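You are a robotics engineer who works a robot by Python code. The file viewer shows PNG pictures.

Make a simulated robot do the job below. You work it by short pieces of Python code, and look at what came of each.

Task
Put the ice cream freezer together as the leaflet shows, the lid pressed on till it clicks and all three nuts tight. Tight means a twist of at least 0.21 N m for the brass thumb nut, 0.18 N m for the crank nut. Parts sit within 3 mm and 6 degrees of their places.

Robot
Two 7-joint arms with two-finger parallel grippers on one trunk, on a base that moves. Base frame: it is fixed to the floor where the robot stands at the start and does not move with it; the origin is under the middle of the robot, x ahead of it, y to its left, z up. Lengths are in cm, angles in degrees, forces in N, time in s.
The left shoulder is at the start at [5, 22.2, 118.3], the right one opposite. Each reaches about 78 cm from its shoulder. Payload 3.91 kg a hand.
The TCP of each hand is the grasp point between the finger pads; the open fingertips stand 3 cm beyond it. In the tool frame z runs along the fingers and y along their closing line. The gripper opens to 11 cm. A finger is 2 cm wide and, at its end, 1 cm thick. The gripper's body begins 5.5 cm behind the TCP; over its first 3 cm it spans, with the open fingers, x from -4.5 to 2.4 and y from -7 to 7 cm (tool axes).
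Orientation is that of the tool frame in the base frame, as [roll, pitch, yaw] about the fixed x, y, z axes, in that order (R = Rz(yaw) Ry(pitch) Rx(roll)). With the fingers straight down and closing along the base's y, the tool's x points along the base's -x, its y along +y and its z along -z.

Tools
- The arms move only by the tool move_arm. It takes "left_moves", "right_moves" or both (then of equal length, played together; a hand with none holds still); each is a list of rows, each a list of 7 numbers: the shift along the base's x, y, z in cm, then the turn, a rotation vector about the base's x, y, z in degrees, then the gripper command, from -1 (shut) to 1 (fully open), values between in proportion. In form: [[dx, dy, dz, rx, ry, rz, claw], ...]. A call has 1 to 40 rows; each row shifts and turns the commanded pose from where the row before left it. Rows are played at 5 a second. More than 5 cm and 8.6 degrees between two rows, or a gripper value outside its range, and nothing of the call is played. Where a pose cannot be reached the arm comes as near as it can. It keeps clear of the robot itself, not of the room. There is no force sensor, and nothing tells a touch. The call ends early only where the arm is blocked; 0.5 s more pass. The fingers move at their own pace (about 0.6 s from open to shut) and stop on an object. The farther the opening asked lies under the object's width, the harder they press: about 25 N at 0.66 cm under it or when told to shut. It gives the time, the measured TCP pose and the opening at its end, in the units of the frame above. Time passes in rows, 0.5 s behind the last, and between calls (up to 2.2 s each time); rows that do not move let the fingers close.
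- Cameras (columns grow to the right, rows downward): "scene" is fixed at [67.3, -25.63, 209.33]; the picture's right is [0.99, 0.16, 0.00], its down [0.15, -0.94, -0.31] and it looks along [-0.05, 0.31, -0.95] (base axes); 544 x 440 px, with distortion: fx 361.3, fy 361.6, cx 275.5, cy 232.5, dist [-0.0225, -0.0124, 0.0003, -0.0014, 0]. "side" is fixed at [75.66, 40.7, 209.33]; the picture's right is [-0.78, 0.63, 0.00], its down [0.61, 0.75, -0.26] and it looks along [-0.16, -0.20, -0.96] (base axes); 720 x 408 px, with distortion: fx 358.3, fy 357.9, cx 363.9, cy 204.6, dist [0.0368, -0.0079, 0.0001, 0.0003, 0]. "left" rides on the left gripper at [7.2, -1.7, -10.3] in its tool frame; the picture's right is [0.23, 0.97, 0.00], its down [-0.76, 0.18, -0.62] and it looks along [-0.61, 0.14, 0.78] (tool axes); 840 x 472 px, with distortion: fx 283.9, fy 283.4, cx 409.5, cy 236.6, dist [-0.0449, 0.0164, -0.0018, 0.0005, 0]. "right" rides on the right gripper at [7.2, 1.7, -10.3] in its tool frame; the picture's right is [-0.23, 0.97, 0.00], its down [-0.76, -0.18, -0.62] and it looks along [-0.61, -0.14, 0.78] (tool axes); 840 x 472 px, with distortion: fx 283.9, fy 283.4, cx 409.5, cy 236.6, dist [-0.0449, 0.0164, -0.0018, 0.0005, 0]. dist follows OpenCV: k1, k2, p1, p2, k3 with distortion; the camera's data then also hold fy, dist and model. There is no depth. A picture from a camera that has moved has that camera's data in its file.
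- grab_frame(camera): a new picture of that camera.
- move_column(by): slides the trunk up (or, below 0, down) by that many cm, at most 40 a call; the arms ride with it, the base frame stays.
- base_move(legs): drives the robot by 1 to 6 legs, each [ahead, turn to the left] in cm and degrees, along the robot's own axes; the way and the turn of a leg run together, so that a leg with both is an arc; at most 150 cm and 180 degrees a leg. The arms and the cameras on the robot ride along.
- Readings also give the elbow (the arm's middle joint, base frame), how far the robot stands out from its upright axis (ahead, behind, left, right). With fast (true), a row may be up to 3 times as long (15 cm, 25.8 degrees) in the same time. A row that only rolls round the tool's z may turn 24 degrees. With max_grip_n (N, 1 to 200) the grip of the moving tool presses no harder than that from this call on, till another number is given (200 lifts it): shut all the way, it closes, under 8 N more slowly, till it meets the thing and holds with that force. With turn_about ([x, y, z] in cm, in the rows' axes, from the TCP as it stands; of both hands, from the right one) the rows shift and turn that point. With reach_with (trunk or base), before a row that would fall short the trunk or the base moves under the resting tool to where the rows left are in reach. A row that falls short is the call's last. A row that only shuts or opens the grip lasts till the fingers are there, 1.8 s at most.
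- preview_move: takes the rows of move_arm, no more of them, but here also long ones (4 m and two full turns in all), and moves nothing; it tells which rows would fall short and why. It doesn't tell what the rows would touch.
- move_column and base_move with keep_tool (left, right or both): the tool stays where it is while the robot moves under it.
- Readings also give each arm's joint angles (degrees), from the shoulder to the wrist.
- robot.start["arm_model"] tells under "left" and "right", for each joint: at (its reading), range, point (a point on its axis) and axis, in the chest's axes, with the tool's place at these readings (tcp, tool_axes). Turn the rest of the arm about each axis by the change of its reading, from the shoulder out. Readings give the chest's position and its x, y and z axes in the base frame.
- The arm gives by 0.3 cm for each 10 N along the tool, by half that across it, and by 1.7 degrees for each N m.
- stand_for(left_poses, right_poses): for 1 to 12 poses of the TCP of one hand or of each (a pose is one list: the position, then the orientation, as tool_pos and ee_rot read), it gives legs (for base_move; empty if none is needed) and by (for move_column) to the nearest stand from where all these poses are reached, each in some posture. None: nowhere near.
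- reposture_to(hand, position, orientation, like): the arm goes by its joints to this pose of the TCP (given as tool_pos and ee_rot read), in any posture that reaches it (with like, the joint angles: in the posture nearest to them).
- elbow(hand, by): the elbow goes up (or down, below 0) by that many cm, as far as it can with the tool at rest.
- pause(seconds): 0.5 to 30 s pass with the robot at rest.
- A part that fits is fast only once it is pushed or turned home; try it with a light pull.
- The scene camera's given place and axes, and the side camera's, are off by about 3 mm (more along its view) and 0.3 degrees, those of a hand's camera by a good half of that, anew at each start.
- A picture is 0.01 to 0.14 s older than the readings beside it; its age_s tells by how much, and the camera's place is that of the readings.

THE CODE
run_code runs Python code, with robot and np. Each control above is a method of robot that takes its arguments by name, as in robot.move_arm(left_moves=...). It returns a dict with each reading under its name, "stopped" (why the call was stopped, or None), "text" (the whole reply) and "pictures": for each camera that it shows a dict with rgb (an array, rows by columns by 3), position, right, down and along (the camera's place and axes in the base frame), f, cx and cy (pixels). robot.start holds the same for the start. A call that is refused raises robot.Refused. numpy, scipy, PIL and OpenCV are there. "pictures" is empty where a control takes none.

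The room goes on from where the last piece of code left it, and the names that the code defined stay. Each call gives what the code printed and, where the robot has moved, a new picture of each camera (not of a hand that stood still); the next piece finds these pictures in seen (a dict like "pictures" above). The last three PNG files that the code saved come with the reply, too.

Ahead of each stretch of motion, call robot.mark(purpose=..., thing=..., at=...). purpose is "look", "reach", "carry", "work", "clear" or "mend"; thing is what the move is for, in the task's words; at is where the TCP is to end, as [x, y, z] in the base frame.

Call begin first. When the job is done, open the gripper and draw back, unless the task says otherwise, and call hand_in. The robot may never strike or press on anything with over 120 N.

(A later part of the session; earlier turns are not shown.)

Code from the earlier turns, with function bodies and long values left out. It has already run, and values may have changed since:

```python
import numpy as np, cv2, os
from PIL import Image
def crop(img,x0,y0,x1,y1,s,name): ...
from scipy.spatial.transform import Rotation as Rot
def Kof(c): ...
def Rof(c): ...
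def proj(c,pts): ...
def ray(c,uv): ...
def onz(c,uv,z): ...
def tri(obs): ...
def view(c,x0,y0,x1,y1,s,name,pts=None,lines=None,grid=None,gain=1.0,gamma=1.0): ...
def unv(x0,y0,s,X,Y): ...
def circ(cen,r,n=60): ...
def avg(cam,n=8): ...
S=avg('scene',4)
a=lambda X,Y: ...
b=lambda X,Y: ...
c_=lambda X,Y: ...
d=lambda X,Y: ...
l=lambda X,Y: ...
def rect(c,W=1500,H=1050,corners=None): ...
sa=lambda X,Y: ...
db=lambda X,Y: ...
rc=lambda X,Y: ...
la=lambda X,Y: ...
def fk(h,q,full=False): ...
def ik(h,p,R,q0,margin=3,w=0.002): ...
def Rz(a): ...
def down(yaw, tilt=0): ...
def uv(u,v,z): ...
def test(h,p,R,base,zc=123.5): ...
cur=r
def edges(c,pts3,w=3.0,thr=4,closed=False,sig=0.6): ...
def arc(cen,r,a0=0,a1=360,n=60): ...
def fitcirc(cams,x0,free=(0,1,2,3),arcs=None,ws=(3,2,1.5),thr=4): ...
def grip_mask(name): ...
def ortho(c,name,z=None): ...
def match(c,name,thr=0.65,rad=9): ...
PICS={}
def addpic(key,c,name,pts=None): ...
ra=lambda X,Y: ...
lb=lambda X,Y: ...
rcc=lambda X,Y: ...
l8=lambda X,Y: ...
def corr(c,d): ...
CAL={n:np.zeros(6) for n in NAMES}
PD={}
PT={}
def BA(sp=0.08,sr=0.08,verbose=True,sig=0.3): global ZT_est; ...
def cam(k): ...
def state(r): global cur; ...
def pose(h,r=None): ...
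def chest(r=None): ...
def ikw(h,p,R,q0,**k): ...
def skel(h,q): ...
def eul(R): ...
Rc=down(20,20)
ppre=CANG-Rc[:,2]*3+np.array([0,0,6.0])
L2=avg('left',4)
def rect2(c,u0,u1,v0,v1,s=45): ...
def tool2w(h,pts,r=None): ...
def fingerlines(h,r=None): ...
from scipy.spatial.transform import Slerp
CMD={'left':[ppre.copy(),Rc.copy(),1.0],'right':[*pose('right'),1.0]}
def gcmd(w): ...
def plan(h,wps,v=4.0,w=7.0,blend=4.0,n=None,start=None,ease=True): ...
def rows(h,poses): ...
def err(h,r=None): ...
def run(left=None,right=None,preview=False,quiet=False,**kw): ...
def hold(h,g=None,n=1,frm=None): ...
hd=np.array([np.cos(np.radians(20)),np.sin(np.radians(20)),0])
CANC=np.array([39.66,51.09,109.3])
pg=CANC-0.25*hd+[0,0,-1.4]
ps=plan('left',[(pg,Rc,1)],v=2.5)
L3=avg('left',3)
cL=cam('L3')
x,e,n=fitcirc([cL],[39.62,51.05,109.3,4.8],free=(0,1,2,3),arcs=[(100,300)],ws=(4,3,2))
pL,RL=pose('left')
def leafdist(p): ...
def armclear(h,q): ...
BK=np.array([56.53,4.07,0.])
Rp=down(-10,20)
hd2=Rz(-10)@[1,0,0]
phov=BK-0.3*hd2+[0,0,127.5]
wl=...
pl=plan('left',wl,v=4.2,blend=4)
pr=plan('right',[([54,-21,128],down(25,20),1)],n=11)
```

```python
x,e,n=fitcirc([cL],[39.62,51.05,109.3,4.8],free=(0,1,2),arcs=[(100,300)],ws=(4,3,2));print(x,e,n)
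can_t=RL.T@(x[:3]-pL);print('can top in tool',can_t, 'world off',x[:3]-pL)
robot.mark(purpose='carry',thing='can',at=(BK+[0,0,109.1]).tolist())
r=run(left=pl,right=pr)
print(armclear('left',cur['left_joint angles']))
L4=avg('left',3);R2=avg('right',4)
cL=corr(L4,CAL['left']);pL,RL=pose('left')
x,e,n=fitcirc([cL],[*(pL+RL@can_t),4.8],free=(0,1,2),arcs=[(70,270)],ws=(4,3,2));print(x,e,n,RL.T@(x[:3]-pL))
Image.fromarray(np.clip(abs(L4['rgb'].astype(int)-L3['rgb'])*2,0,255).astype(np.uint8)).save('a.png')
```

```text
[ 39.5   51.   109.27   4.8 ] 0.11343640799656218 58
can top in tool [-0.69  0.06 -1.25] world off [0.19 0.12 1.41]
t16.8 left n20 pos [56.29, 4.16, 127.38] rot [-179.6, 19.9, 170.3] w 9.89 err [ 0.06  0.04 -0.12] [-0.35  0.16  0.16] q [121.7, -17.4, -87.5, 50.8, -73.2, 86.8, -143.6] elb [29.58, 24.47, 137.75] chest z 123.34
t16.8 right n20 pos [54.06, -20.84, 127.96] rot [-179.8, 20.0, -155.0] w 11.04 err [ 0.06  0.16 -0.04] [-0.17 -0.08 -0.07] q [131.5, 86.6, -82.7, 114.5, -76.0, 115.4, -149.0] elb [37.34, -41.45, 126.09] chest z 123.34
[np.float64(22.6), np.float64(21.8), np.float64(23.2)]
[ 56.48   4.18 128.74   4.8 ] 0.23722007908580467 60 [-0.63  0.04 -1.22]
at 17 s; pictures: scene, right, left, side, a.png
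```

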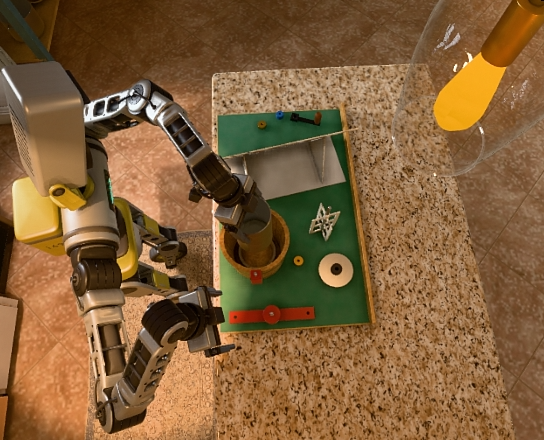

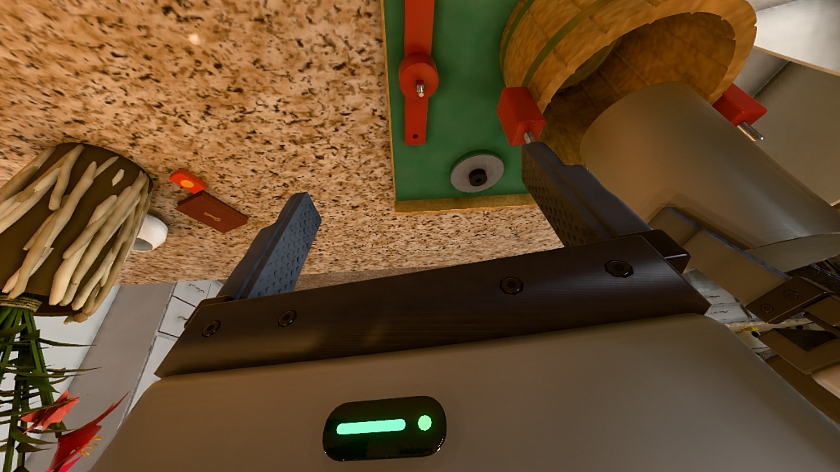

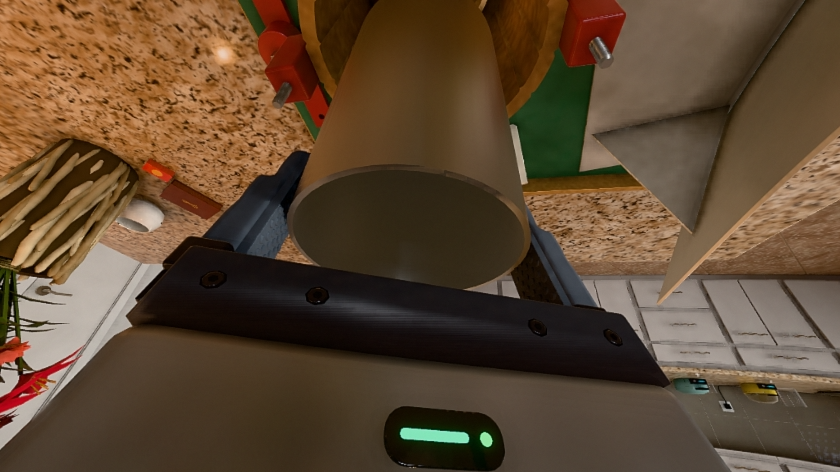

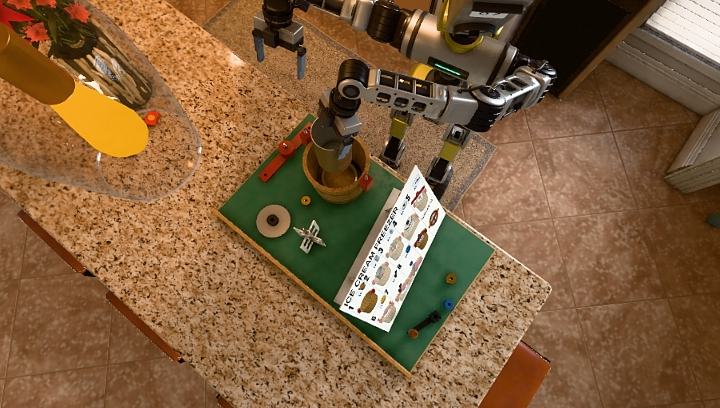

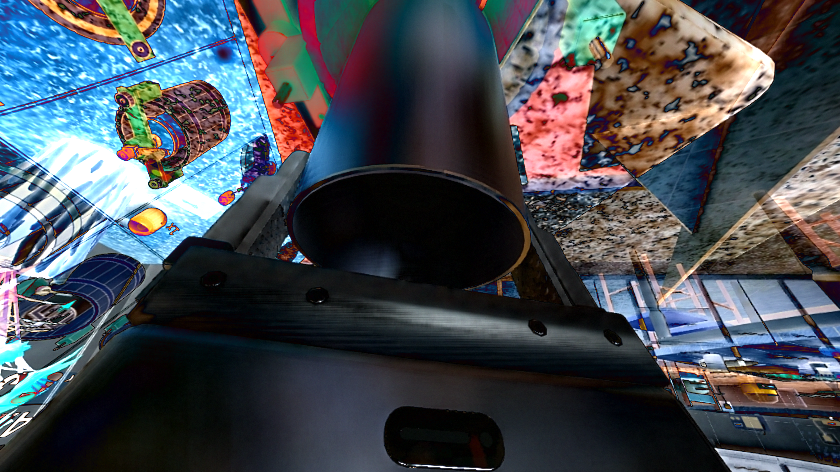

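```python
addpic('L4',L4,'left');addpic('R2',R2,'right')
# drop matches that fall on the can or the other hand
for k,(x0,x1) in {'L4':(285,535),'R2':(560,840)}.items():
    o=PICS[k]['obs']
    for p in [p for p in o if x0<o[p][0]<x1]: del o[p]
BA(sig=0.12,verbose=False);print(CAL,PD['L4'],PD['R2'])
cL=cam('L4');cR=cam('R2')
x,e,n=fitcirc([cL],[*(pL+RL@can_t),4.8],free=(0,1,2),arcs=[(70,270)],ws=(4,3,2));print(x,e,n)
xb2,e,n=fitcirc([cR],[x[0],x[1],x[2]-16,5.0],free=(0,1,2),arcs=[(130,250)],ws=(5,3,2));print('bottom',xb2,e,n)
view(cR,480,0,840,280,3.6,'a.png',lines=[proj(cR,arc([x[0],x[1],x[2]-16],5.0)),proj(cR,arc(x[:3],5.0)),proj(cR,arc([*BK[:2],110.27],10.0))],pts=proj(cR,[PT['studL top'],PT['studR top'],PT['lid hole']]),grid=20)
view(cL,240,0,640,300,3.4,'b.png',lines=[proj(cL,arc([x[0],x[1],x[2]-16],5.0)),proj(cL,arc(x[:3],5.0)),proj(cL,arc([*BK[:2],110.27],10.0))],pts=proj(cL,[PT['studL top'],PT['studR top']]),grid=20)
view(cR,370,0,550,200,6,'c.png',pts=proj(cR,[PT[k] for k in ['frameHoleFar','frameStudTop','lid hole']]),grid=10)
```

```text
L4 53
R2 97
{'scene': array([ 0.21, -0.1 ,  0.68,  0.09, -0.  ,  0.12]), 'side': array([ 0.26,  0.12, -0.08, -0.11,  0.03,  0.02]), 'left': array([ 0.12, -0.06, -0.06,  0.04, -0.16, -0.03]), 'right': array([-0.05,  0.19, -0.  , -0.19, -0.1 ,  0.  ])} [ 0.    0.04  0.03 -0.05 -0.05 -0.01] [-0.02  0.03 -0.05 -0.09  0.03  0.02]
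[ 56.58   4.21 128.77   4.8 ] 0.24380845234433926 60
bottom [ 56.71   4.21 112.86   5.  ] 0.14515726323798273 47
at 17 s; pictures: a.png, b.png, c.png
```

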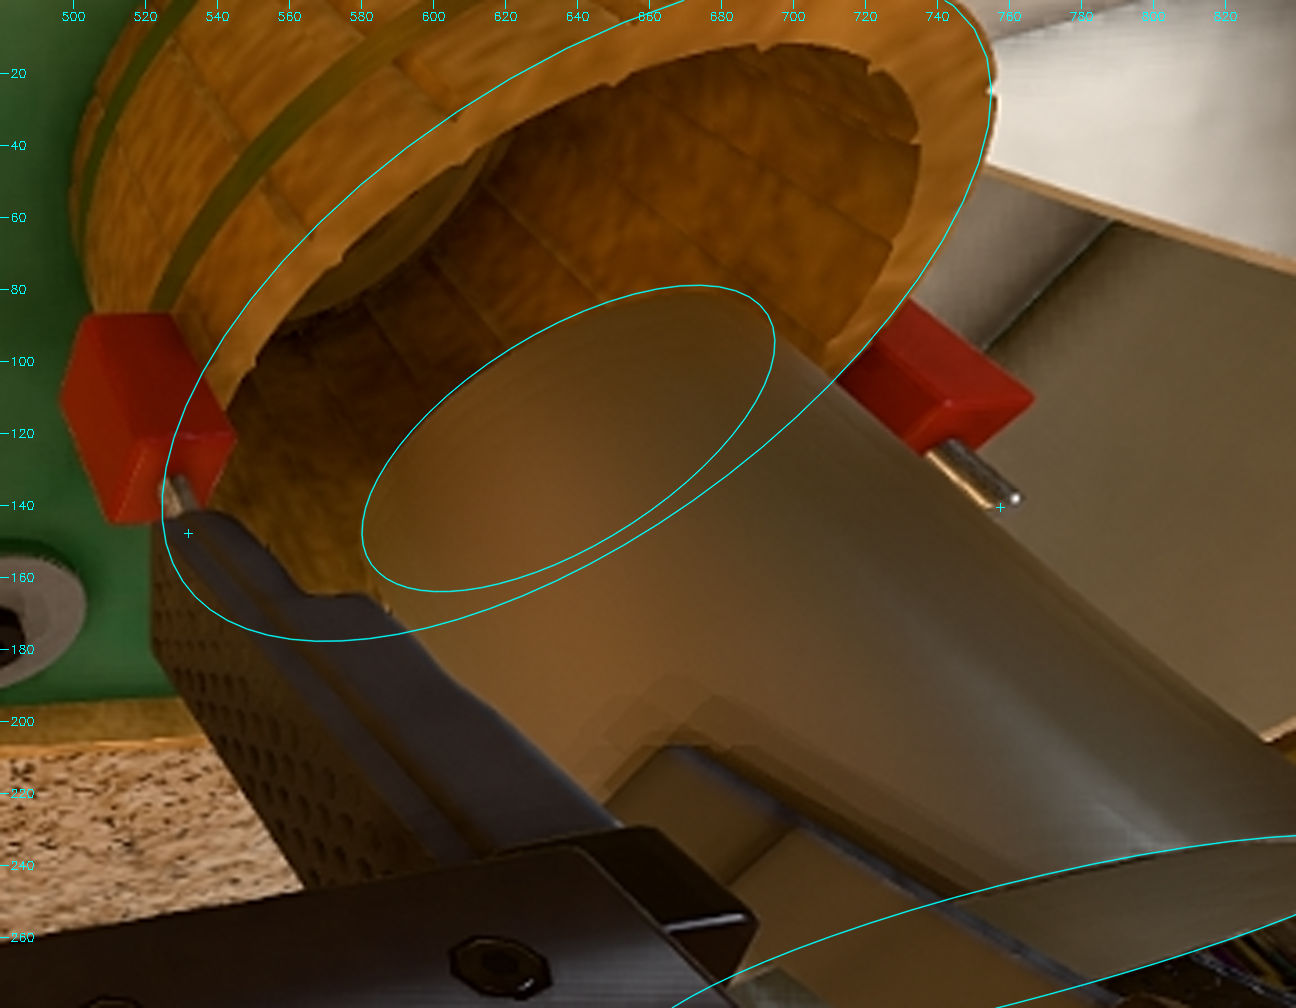

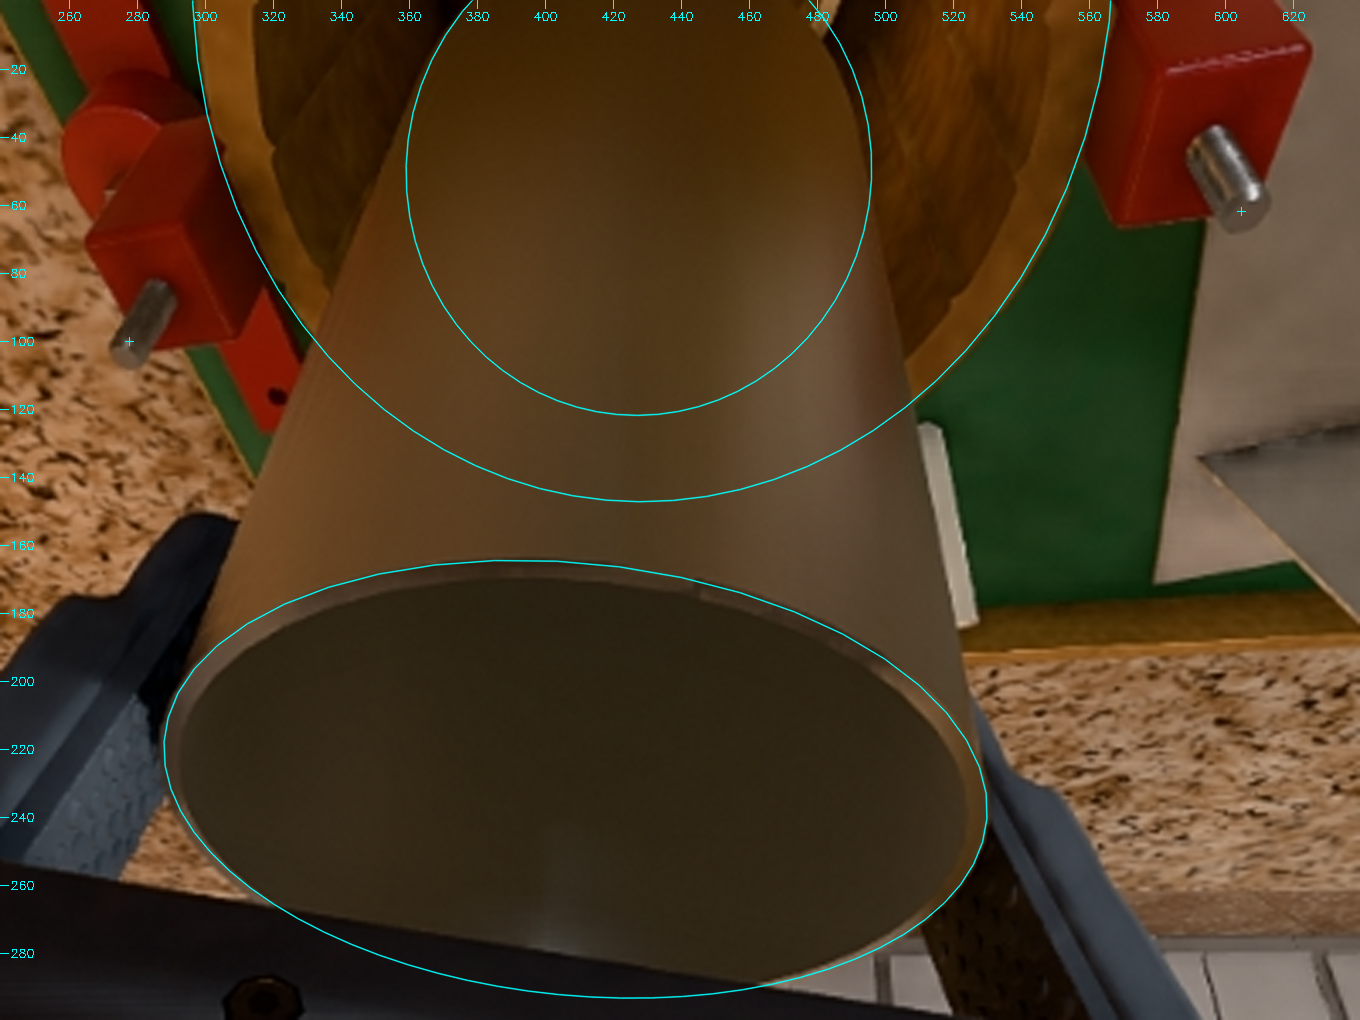

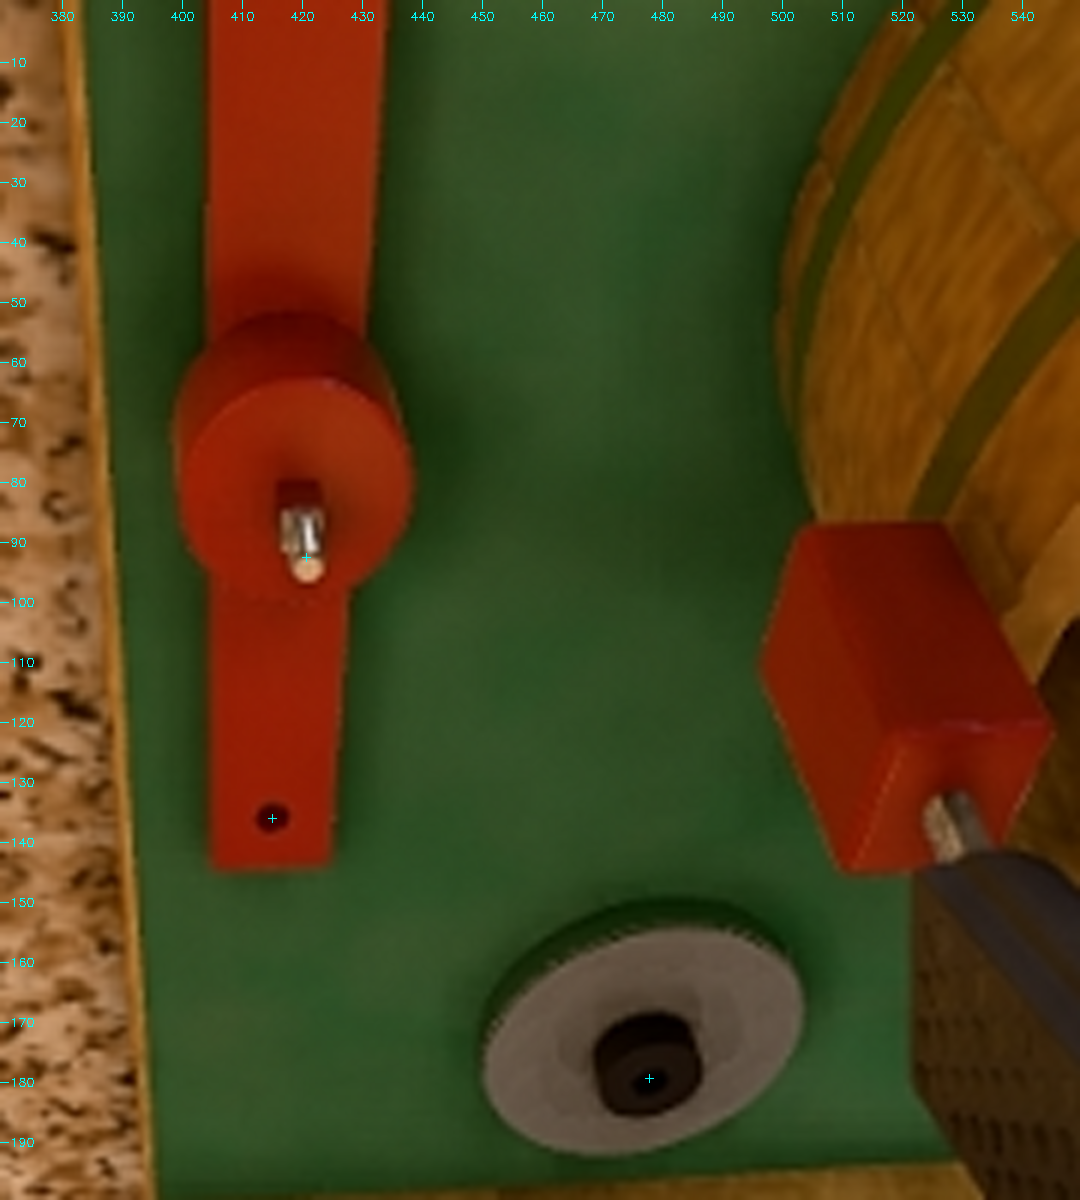

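```python
def predict(h,poses,q=None,show=True):
    q=np.array(cur[h+'_joint angles'] if q is None else q,float)
    for p,R,g in poses:
        q,e=ikw(h,p,R,q,margin=1)
        if show: print(p.round(1),q.round(),round(e,2),skel(h,q)[1].round(),[float(x) for x in armclear(h,q)])
    return q
xi,e,n=fitcirc([cam('R1'),cam('S'),cam('D'),cam('R2'),cam('R2'),cam('L4'),cam('L4')],[56.5,4.1,110.27,8.78],arcs=[(0,354)]*3+[(130,280),(130,280),(30,70),(240,290)]);print(xi,e,n)
xr,e,n=fitcirc([cam('R1'),cam('S'),cam('D')],[56.5,4.1,96.1,5.99],ws=(1.5,1.2,1));print('ring outer',xr,e,n)
tgt=CMD['left'][0]+np.array([xr[0]-56.63,xr[1]-4.21,-15.5])
predict('left',plan('left',[(tgt+[0,0,-3],None,None)]))
```

```text
[ 56.49   4.16 110.26   8.81] 0.1307756026693962 348
ring outer [56.52  4.13 96.08  5.99] 0.08658548918196757 141
[ 56.2   4.1 125.6] [ 120.  -16.  -89.   55.  -74.   85. -141.] 0.0 [ 30.  25. 137.] [22.1, 20.9, 22.6]
[ 56.2   4.1 122. ] [ 117.  -14.  -91.   61.  -76.   80. -138.] 0.0 [ 31.  27. 136.] [21.0, 18.8, 21.8]
[ 56.2   4.1 118.2] [ 114.  -14.  -94.   66.  -79.   77. -135.] 0.0 [ 31.  27. 135.] [19.7, 16.5, 21.1]
[ 56.2   4.1 114.6] [ 111.  -13.  -97.   69.  -81.   73. -132.] 0.0 [ 32.  28. 133.] [18.4, 14.2, 20.3]
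[ 56.1   4.1 110.8] [ 108.  -13. -100.   71.  -84.   69. -130.] 0.0 [ 32.  28. 132.] [17.0, 11.8, 19.6]
[ 56.1   4.  109. ] [ 106.  -13. -102.   72.  -86.   67. -129.] 0.0 [ 33.  28. 131.] [16.3, 10.6, 19.3]
at 17 s; pictures: none, as the robot has not moved
```

```python
BK=np.array([56.52,4.14,0])
p1=np.array([tgt[0],tgt[1],112.0]);p2=np.array([tgt[0],tgt[1],109.1])
a1=plan('left',[(p1,None,None)],v=3.5);a2=plan('left',[(p2,None,None)],v=0.7,start=a1[-1],ease=False)
r=run(left=a1+a2)
print(armclear('left',cur['left_joint angles']))
L5=avg('left',2);cL=corr(L5,CAL['left']);pL,RL=pose('left')
x,e,n=fitcirc([cL],[*(pL+RL@can_t),4.8],free=(0,1,2),arcs=[(70,270)],ws=(5,3,2));print(x,e,n,RL.T@(x[:3]-pL))
```

```text
t19.4 left n11 pos [56.25, 4.1, 109.27] rot [179.8, 20.0, 170.0] w 9.89 err [0.12 0.05 0.17] [ 0.19 -0.03  0.07] q [105.8, -13.7, -100.9, 70.8, -86.0, 68.5, -129.1] elb [32.39, 27.81, 130.77] chest z 123.36
[np.float64(16.2), np.float64(10.7), np.float64(19.5)]
[ 56.51   4.05 110.63   4.8 ] 0.16607216630253066 57 [-0.71  0.   -1.19]
at 19 s; pictures: scene, left, side
```

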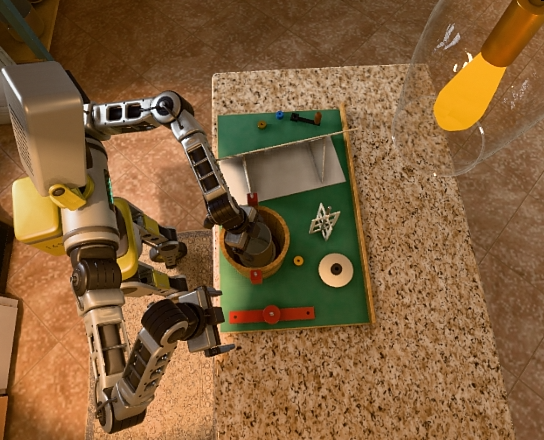

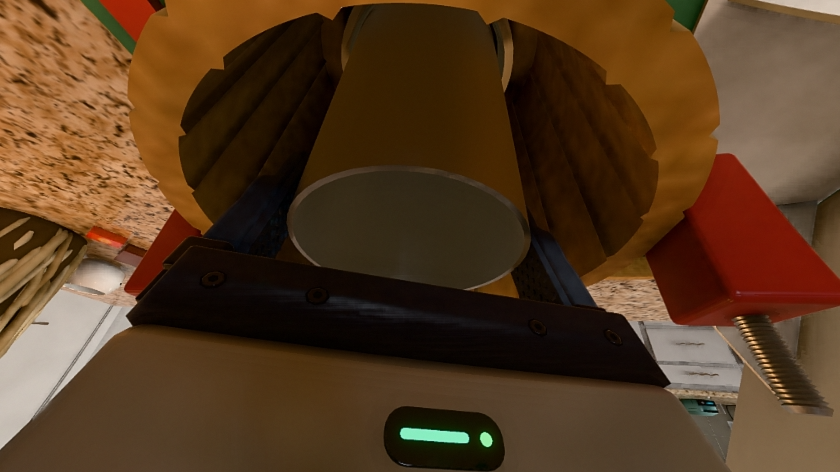

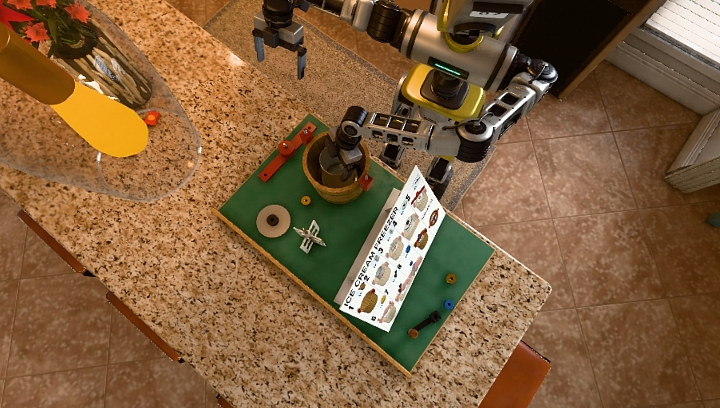

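```python
robot.mark(purpose='work',thing='can',at=(p2+[0,0,-0.4]).tolist())
r=run(left=plan('left',[(p2+[0,0,-0.4],None,None)],n=2))
L5=avg('left',2);cL=corr(L5,CAL['left']);pL,RL=pose('left')
x,e,n=fitcirc([cL],[*(pL+RL@can_t),4.8],free=(0,1,2),arcs=[(70,270)],ws=(5,3,2));print(x,e,n,RL.T@(x[:3]-pL))
```

```text
t20.1 left n2 pos [56.25, 4.01, 109.31] rot [180.0, 20.1, 170.3] w 9.89 err [ 0.12 -0.04  0.61] [-0.02 -0.1   0.3 ] q [105.7, -13.6, -101.0, 70.8, -86.2, 68.2, -129.0] elb [32.63, 27.78, 130.7] chest z 123.36
[ 56.46   4.09 110.68   4.8 ] 0.1113566105843723 56 [-0.65  0.11 -1.22]
at 20 s; pictures: scene, side
```

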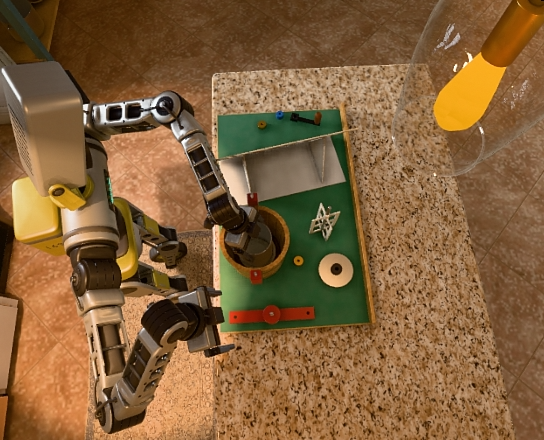

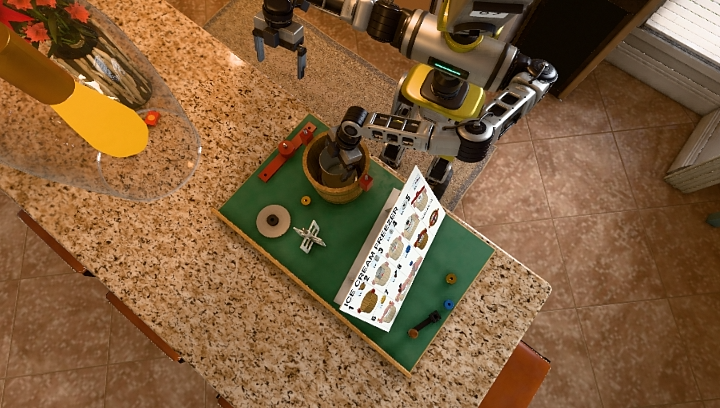

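```python
cS,cD=cam('S'),cam('D')
print(tri([(cS,b(667,138)),(cD,a(600,885))]),tri([(cS,b(667,138)),(cD,a(683,720))]))
def dasher_lines(cen,ang,r=4.5,z0=93.3,z1=106.5,zt=113.0):
    Ls=[]
    for k in range(4):
        dd=np.array([np.cos(np.radians(ang+90*k)),np.sin(np.radians(ang+90*k)),0])*r;c0=np.array([cen[0],cen[1],0])
        Ls.append(np.array([c0+[0,0,z1],c0+dd+[0,0,z1],c0+dd+[0,0,z0],c0+[0,0,z0]]))
    Ls.append(np.array([c0+[0,0,z0],c0+[0,0,zt]]));return Ls
print(PT['dasher top'])
for z in (106,107,108):
    q=onz(cS,[b(667,138),b(780,188),b(612,243)],z)-PT['dasher top'];print(z,np.hypot(q[:,0],q[:,1]),np.degrees(np.arctan2(q[:,1],q[:,0])))
    q=onz(cD,[a(683,720),a(560,766),a(600,885)],z)-PT['dasher top'];print(z,np.hypot(q[:,0],q[:,1]),np.degrees(np.arctan2(q[:,1],q[:,0])))
Ls=dasher_lines(PT['dasher top'],22,z1=107)
ims=[view(cS,300,195,345,250,12,None,lines=[proj(cS,x) for x in Ls]),view(cD,285,210,330,265,12,None,lines=[proj(cD,x) for x in Ls])]
Image.fromarray(np.hstack(ims)).save('a.png')
c1=cam('L1');view(c1,125,165,225,265,9,'b.png',lines=[proj(c1,x) for x in Ls])
```

```text
(array([ 77.23,  18.29, 109.02]), [array([10.2,  1.6]), array([ 9.1, -6.4])]) (array([ 73.24,  15.77, 115.  ]), [array([-1.8, -0.5]), array([-1.7,  1. ])])
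[ 76.33  15.55 113.02]
106 [4.53 4.63 4.53] [ 115.73   29.08 -153.12]
106 [4.42 4.58 4.53] [-151.48  -61.64   25.09]
107 [4.17 4.33 4.75] [ 119.17   25.03 -149.31]
107 [4.27 4.32 4.59] [-154.43  -60.18   27.9 ]
108 [3.83 4.05 4.99] [ 123.24   20.4  -145.86]
108 [4.13 4.06 4.66] [-157.58  -58.53   30.65]
at 20 s; pictures: a.png, b.png
```

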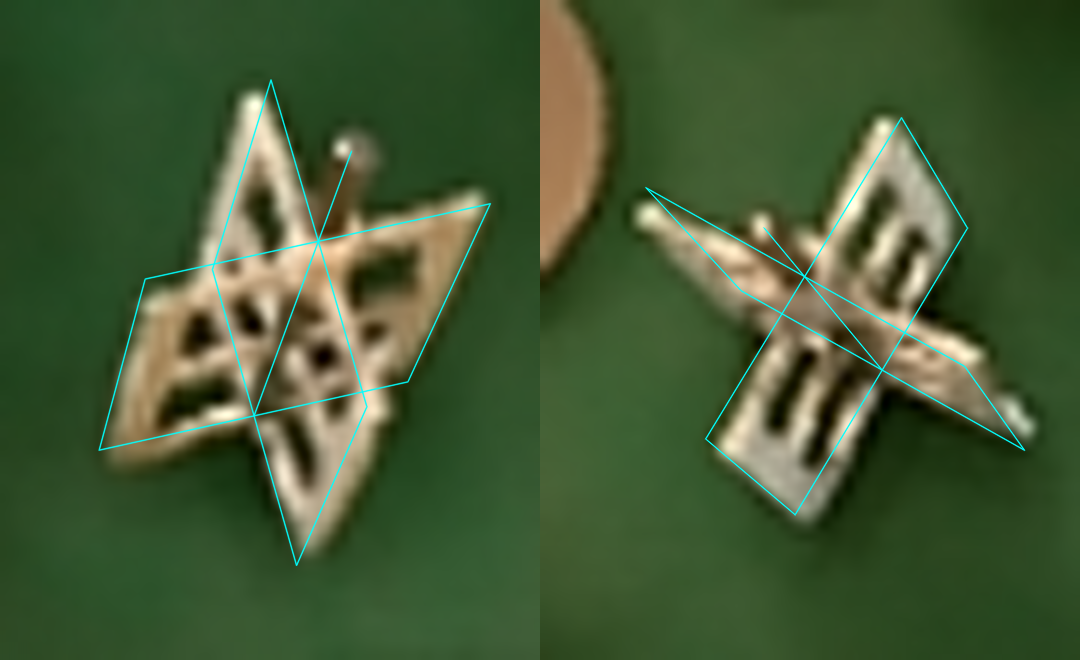

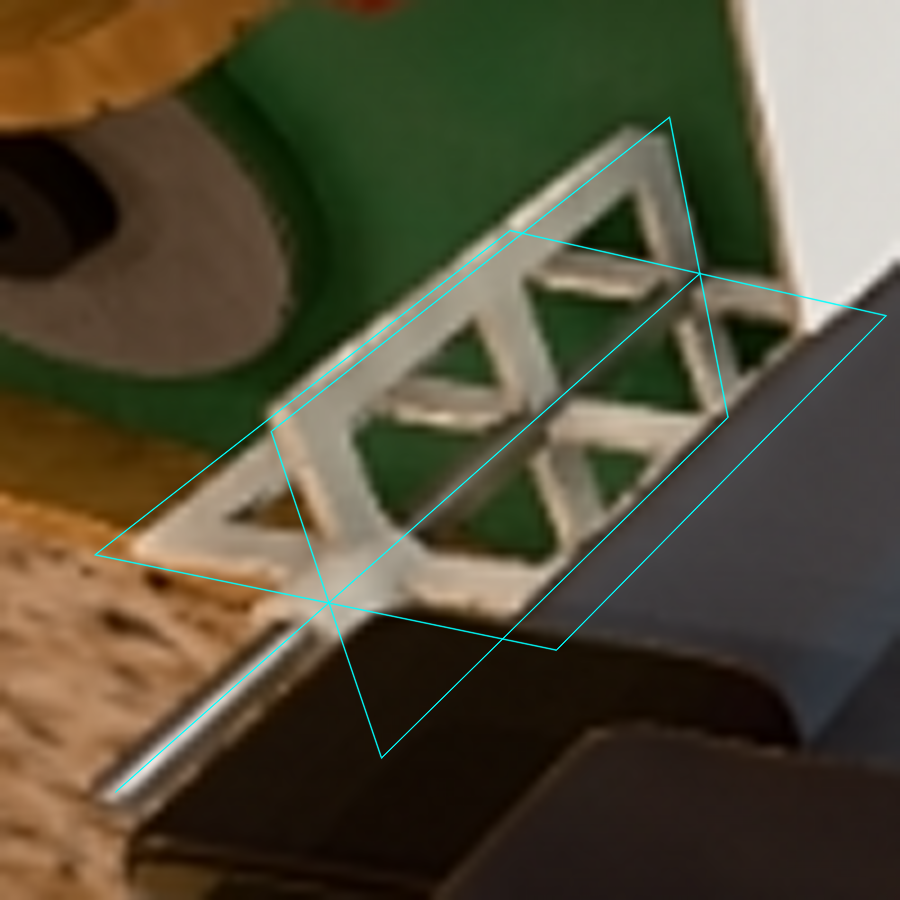

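```python
robot.mark(purpose='clear',thing='can',at=[43,22,131])
p=CMD['left'][0]
run(left=[(p+[0,0,0.6],Rp,-1),(p+[0,0,0.6],Rp,1)],quiet=True);print(cur['left_grip_width'])
DS=np.array([76.33,15.55,0]);Rd=down(30,22);hdd=Rz(30)@[1,0,0]
pgd=DS-0.3*hdd+[0,0,111.7];ppd=pgd-7*Rd[:,2]
pl=plan('left',[([56,4.1,116],Rp,1),([54,6,126],down(-15,20),1),([43,22,132],down(-42,18),1)],v=4.2)
pr=hold('right',n=4)+plan('right',[([68,-7,127],down(27,21),0.4),(ppd+[0,0,4],Rd,gcmd(4.5)),(ppd,Rd,gcmd(4.5))],v=4.2)
pl2=pl+[pl[-1]]*(len(pr)-len(pl))
print([round(float(np.linalg.norm((x[0]-y[0])[:2]))) for x,y in zip(pl2,pr)])
predict('left',pl[::2]);predict('right',pr[4::2]+[(pgd,Rd,0)])
run(left=pl,right=pr,preview=True)
```

```text
11.03
[25, 25, 26, 27, 27, 28, 31, 33, 37, 37, 36, 34, 33, 32, 32, 32, 32]
[ 56.1   4.1 111.4] [ 108.  -13.  -99.   71.  -85.   70. -130.] 0.0 [ 32.  28. 132.] [17.1, 12.0, 19.7]
[ 55.3   4.8 119.6] [ 115.  -11.  -92.   68.  -79.   78. -136.] 0.0 [ 31.  29. 135.] [20.7, 17.3, 20.3]
[ 53.    7.5 126.2] [ 120.   -5.  -86.   71.  -74.   84. -144.] 0.0 [ 29.  31. 138.] [24.8, 21.9, 18.6]
[ 48.6  13.8 128.9] [ 119.   10.  -81.   83.  -70.   89. -155.] 0.0 [ 26.  38. 138.] [29.6, 24.9, 13.5]
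[ 44.1  20.4 131.4] [ 119.   23.  -76.   90.  -65.   95. -168.] 0.0 [ 22.  44. 137.] [33.5, 28.7, 11.9]
[ 55.4 -19.6 127.9] [ 130.   84.  -84.  113.  -77.  113. -149.] 0.0 [ 38. -41. 127.] [43.0, 51.9, 44.2]
[ 60.8 -14.2 127.5] [ 125.   73.  -87.  104.  -81.  105. -149.] 0.0 [ 42. -38. 129.] [43.0, 48.3, 41.1]
[ 66.2  -8.7 127.1] [ 120.   61.  -89.   92.  -84.   99. -150.] 0.0 [ 46. -33. 131.] [43.0, 45.5, 38.2]
[ 69.3  -2.1 125.9] [ 116.   50.  -90.   83.  -86.   93. -150.] 0.0 [ 48. -27. 133.] [42.9, 41.0, 33.3]
[ 71.3   5.2 124.2] [ 113.   38.  -91.   72.  -88.   89. -149.] 0.0 [ 50. -21. 133.] [41.6, 35.4, 27.2]
[ 73.3  12.1 122.3] [ 109.   24.  -92.   57.  -89.   85. -152.] 0.0 [ 51. -14. 132.] [37.9, 30.0, 21.4]
[ 73.8  14.1 118.2] [ 105.   22.  -93.   56.  -90.   81. -151.] 0.0 [ 51. -13. 131.] [36.6, 26.1, 19.6]
[ 76.1  15.4 111.7] [  98.   18.  -95.   48.  -92.   74. -154.] 0.0 [ 52. -10. 127.] [34.2, 22.4, 19.6]
preview 17 rows: every row is in reach
at 21 s; pictures: scene, left, side
```

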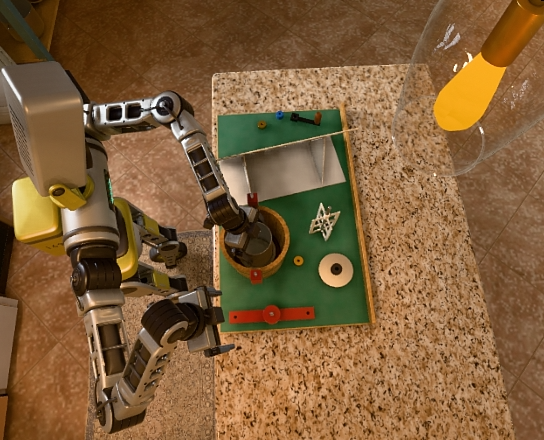

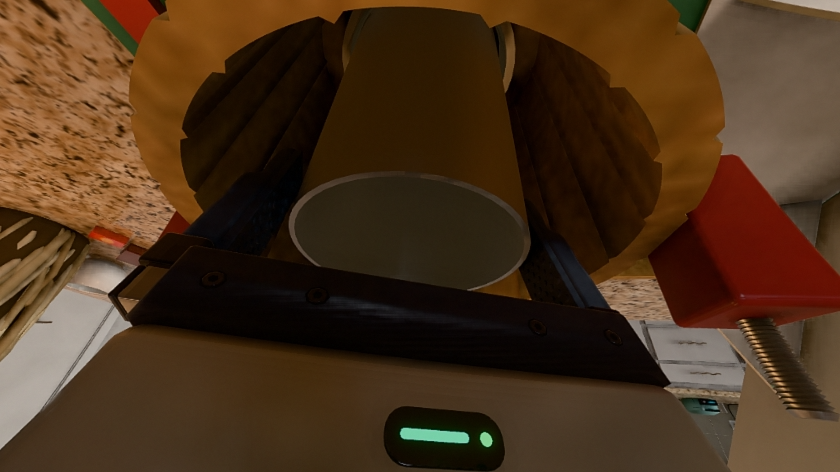

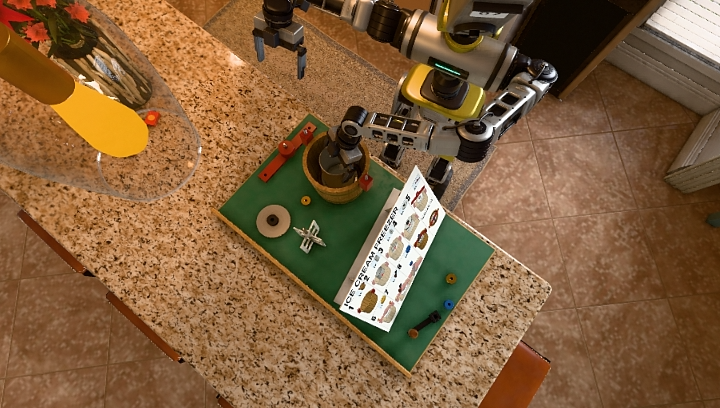

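```python
L5=avg('left',3)
pl=plan('left',[([56,4.1,116],Rp,1),([54,6,126],down(-15,20),1),([42,21,132],down(-36,18),1)],v=4.2)
robot.mark(purpose='reach',thing='dasher',at=pgd.tolist())
r=run(left=pl,right=pr)
L6=avg('left',4);R3=avg('right',4)
addpic('L6',L6,'left');addpic('R3',R3,'right');BA(sig=0.12,verbose=False);print(CAL,PD['L6'],PD['R3'])
cR=cam('R3');Ls=dasher_lines(DS,28,r=4.35,z1=106.3)
view(cR,300,0,540,260,4,'a.png',lines=[proj(cR,x) for x in Ls+fingerlines('right')],grid=10)
cL=cam('L6');x,e,n=fitcirc([cL,corr(avg('scene',2),CAL['scene'])],[*BK[:2],110.68,5.0],free=(0,1,2));print(x,e,n)
view(cL,300,80,560,290,4.5,'b.png',lines=[proj(cL,arc([*BK[:2],110.68],5.0)),proj(cL,arc([*BK[:2],110.27],10.0))],grid=10)
```

```text
t24.8 left n17 pos [41.95, 21.02, 132.1] rot [-179.9, 18.0, 144.1] w 11.03 err [-0.05  0.02  0.1 ] [-0.08  0.06  0.07] q [120.9, 25.4, -76.0, 93.6, -63.0, 95.8, -163.7] elb [20.32, 44.47, 137.86] chest z 123.3
t24.8 right n17 pos [73.99, 14.13, 118.21] rot [-179.7, 22.1, -149.8] w 4.5 err [0.19 0.04 0.02] [-0.19 -0.23  0.09] q [106.3, 21.4, -96.1, 54.6, -88.2, 79.3, -151.7] elb [51.2, -12.44, 130.79] chest z 123.3
L6 88
R3 50
{'scene': array([ 0.25, -0.09,  0.65,  0.09, -0.03,  0.09]), 'side': array([ 0.26,  0.09, -0.1 , -0.11,  0.03, -0.01]), 'left': array([ 0.11, -0.1 , -0.08,  0.04, -0.15, -0.04]), 'right': array([-0.09,  0.21, -0.02, -0.19, -0.1 , -0.03])} [-0.   -0.09  0.01  0.02 -0.04  0.07] [-0.06  0.02 -0.02 -0.02 -0.05 -0.04]
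[ 56.52   4.   110.68   5.  ] 0.2324367230836069 104
at 25 s; pictures: scene, right, left, side, a.png, b.png
```

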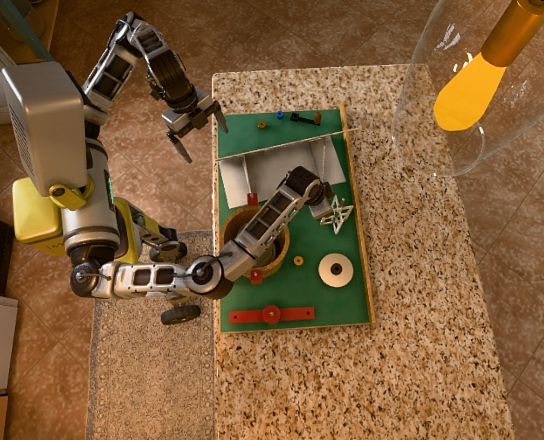

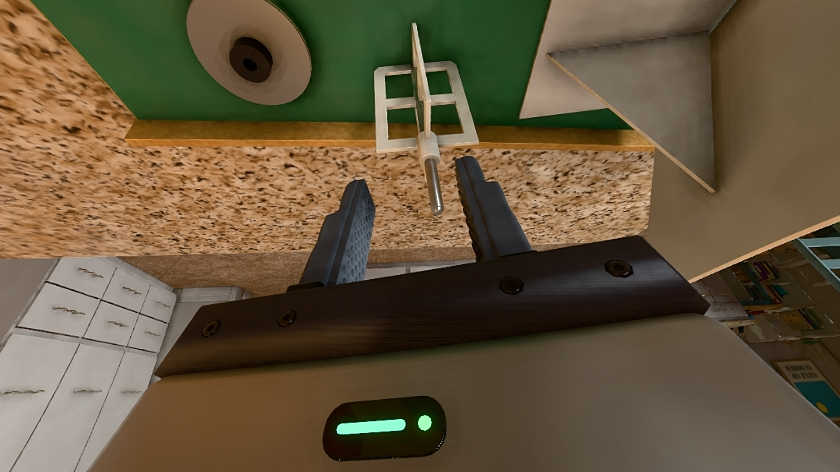

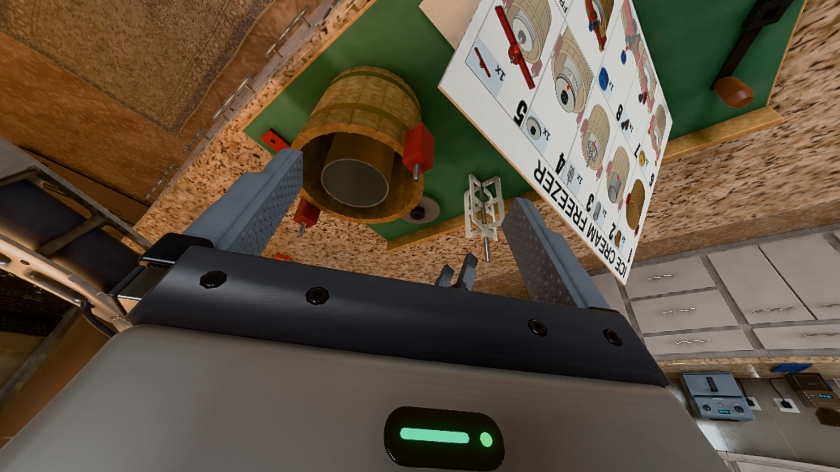

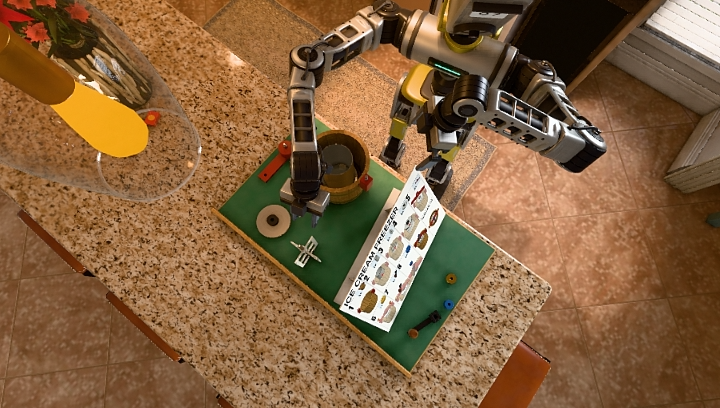

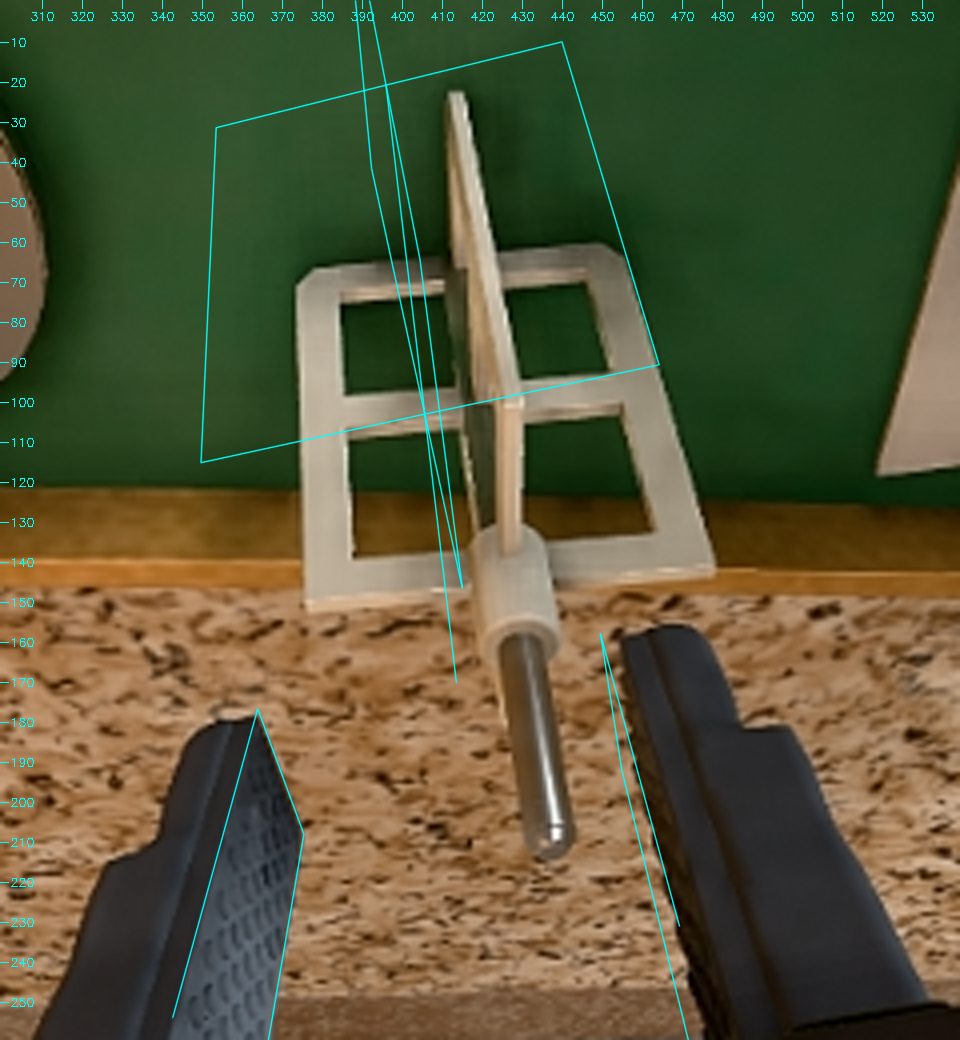

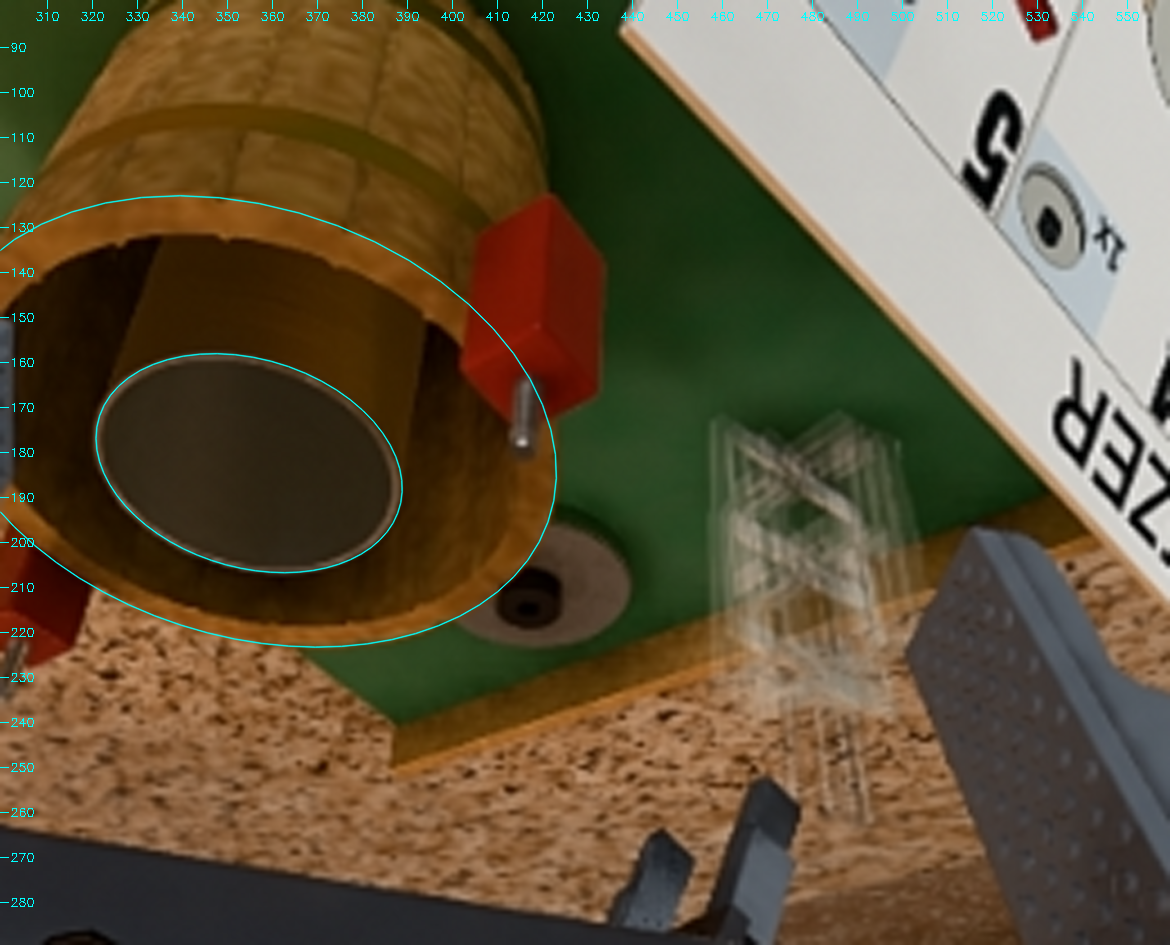

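```python
S2=avg('scene',3);D2=avg('side',3);L6=avg('left',4);R3b=avg('right',4)
print('right change',np.abs(R3b['rgb'].astype(int)-R3['rgb']).max(), np.abs(R3b['rgb'].astype(int)-R3['rgb']).mean())
R3=R3b;addpic('L6',L6,'left');addpic('R3',R3,'right');BA(sig=0.12,verbose=False)
cR=cam('R3');cL=cam('L6');cS2=corr(S2,CAL['scene']);cD2=corr(D2,CAL['side'])
view(cL,440,150,530,280,8,'a.png',grid=10)
Image.fromarray(np.hstack([view(cS2,205,95,375,335,3.5,None),view(S,205,95,375,335,3.5,None)])).save('b.png')
view(cD2,270,205,340,285,10,'c.png',grid=10)
```

```text
right change 8 2.3062676553672317
L6 85
R3 50
at 25 s; pictures: a.png, b.png, c.png
```

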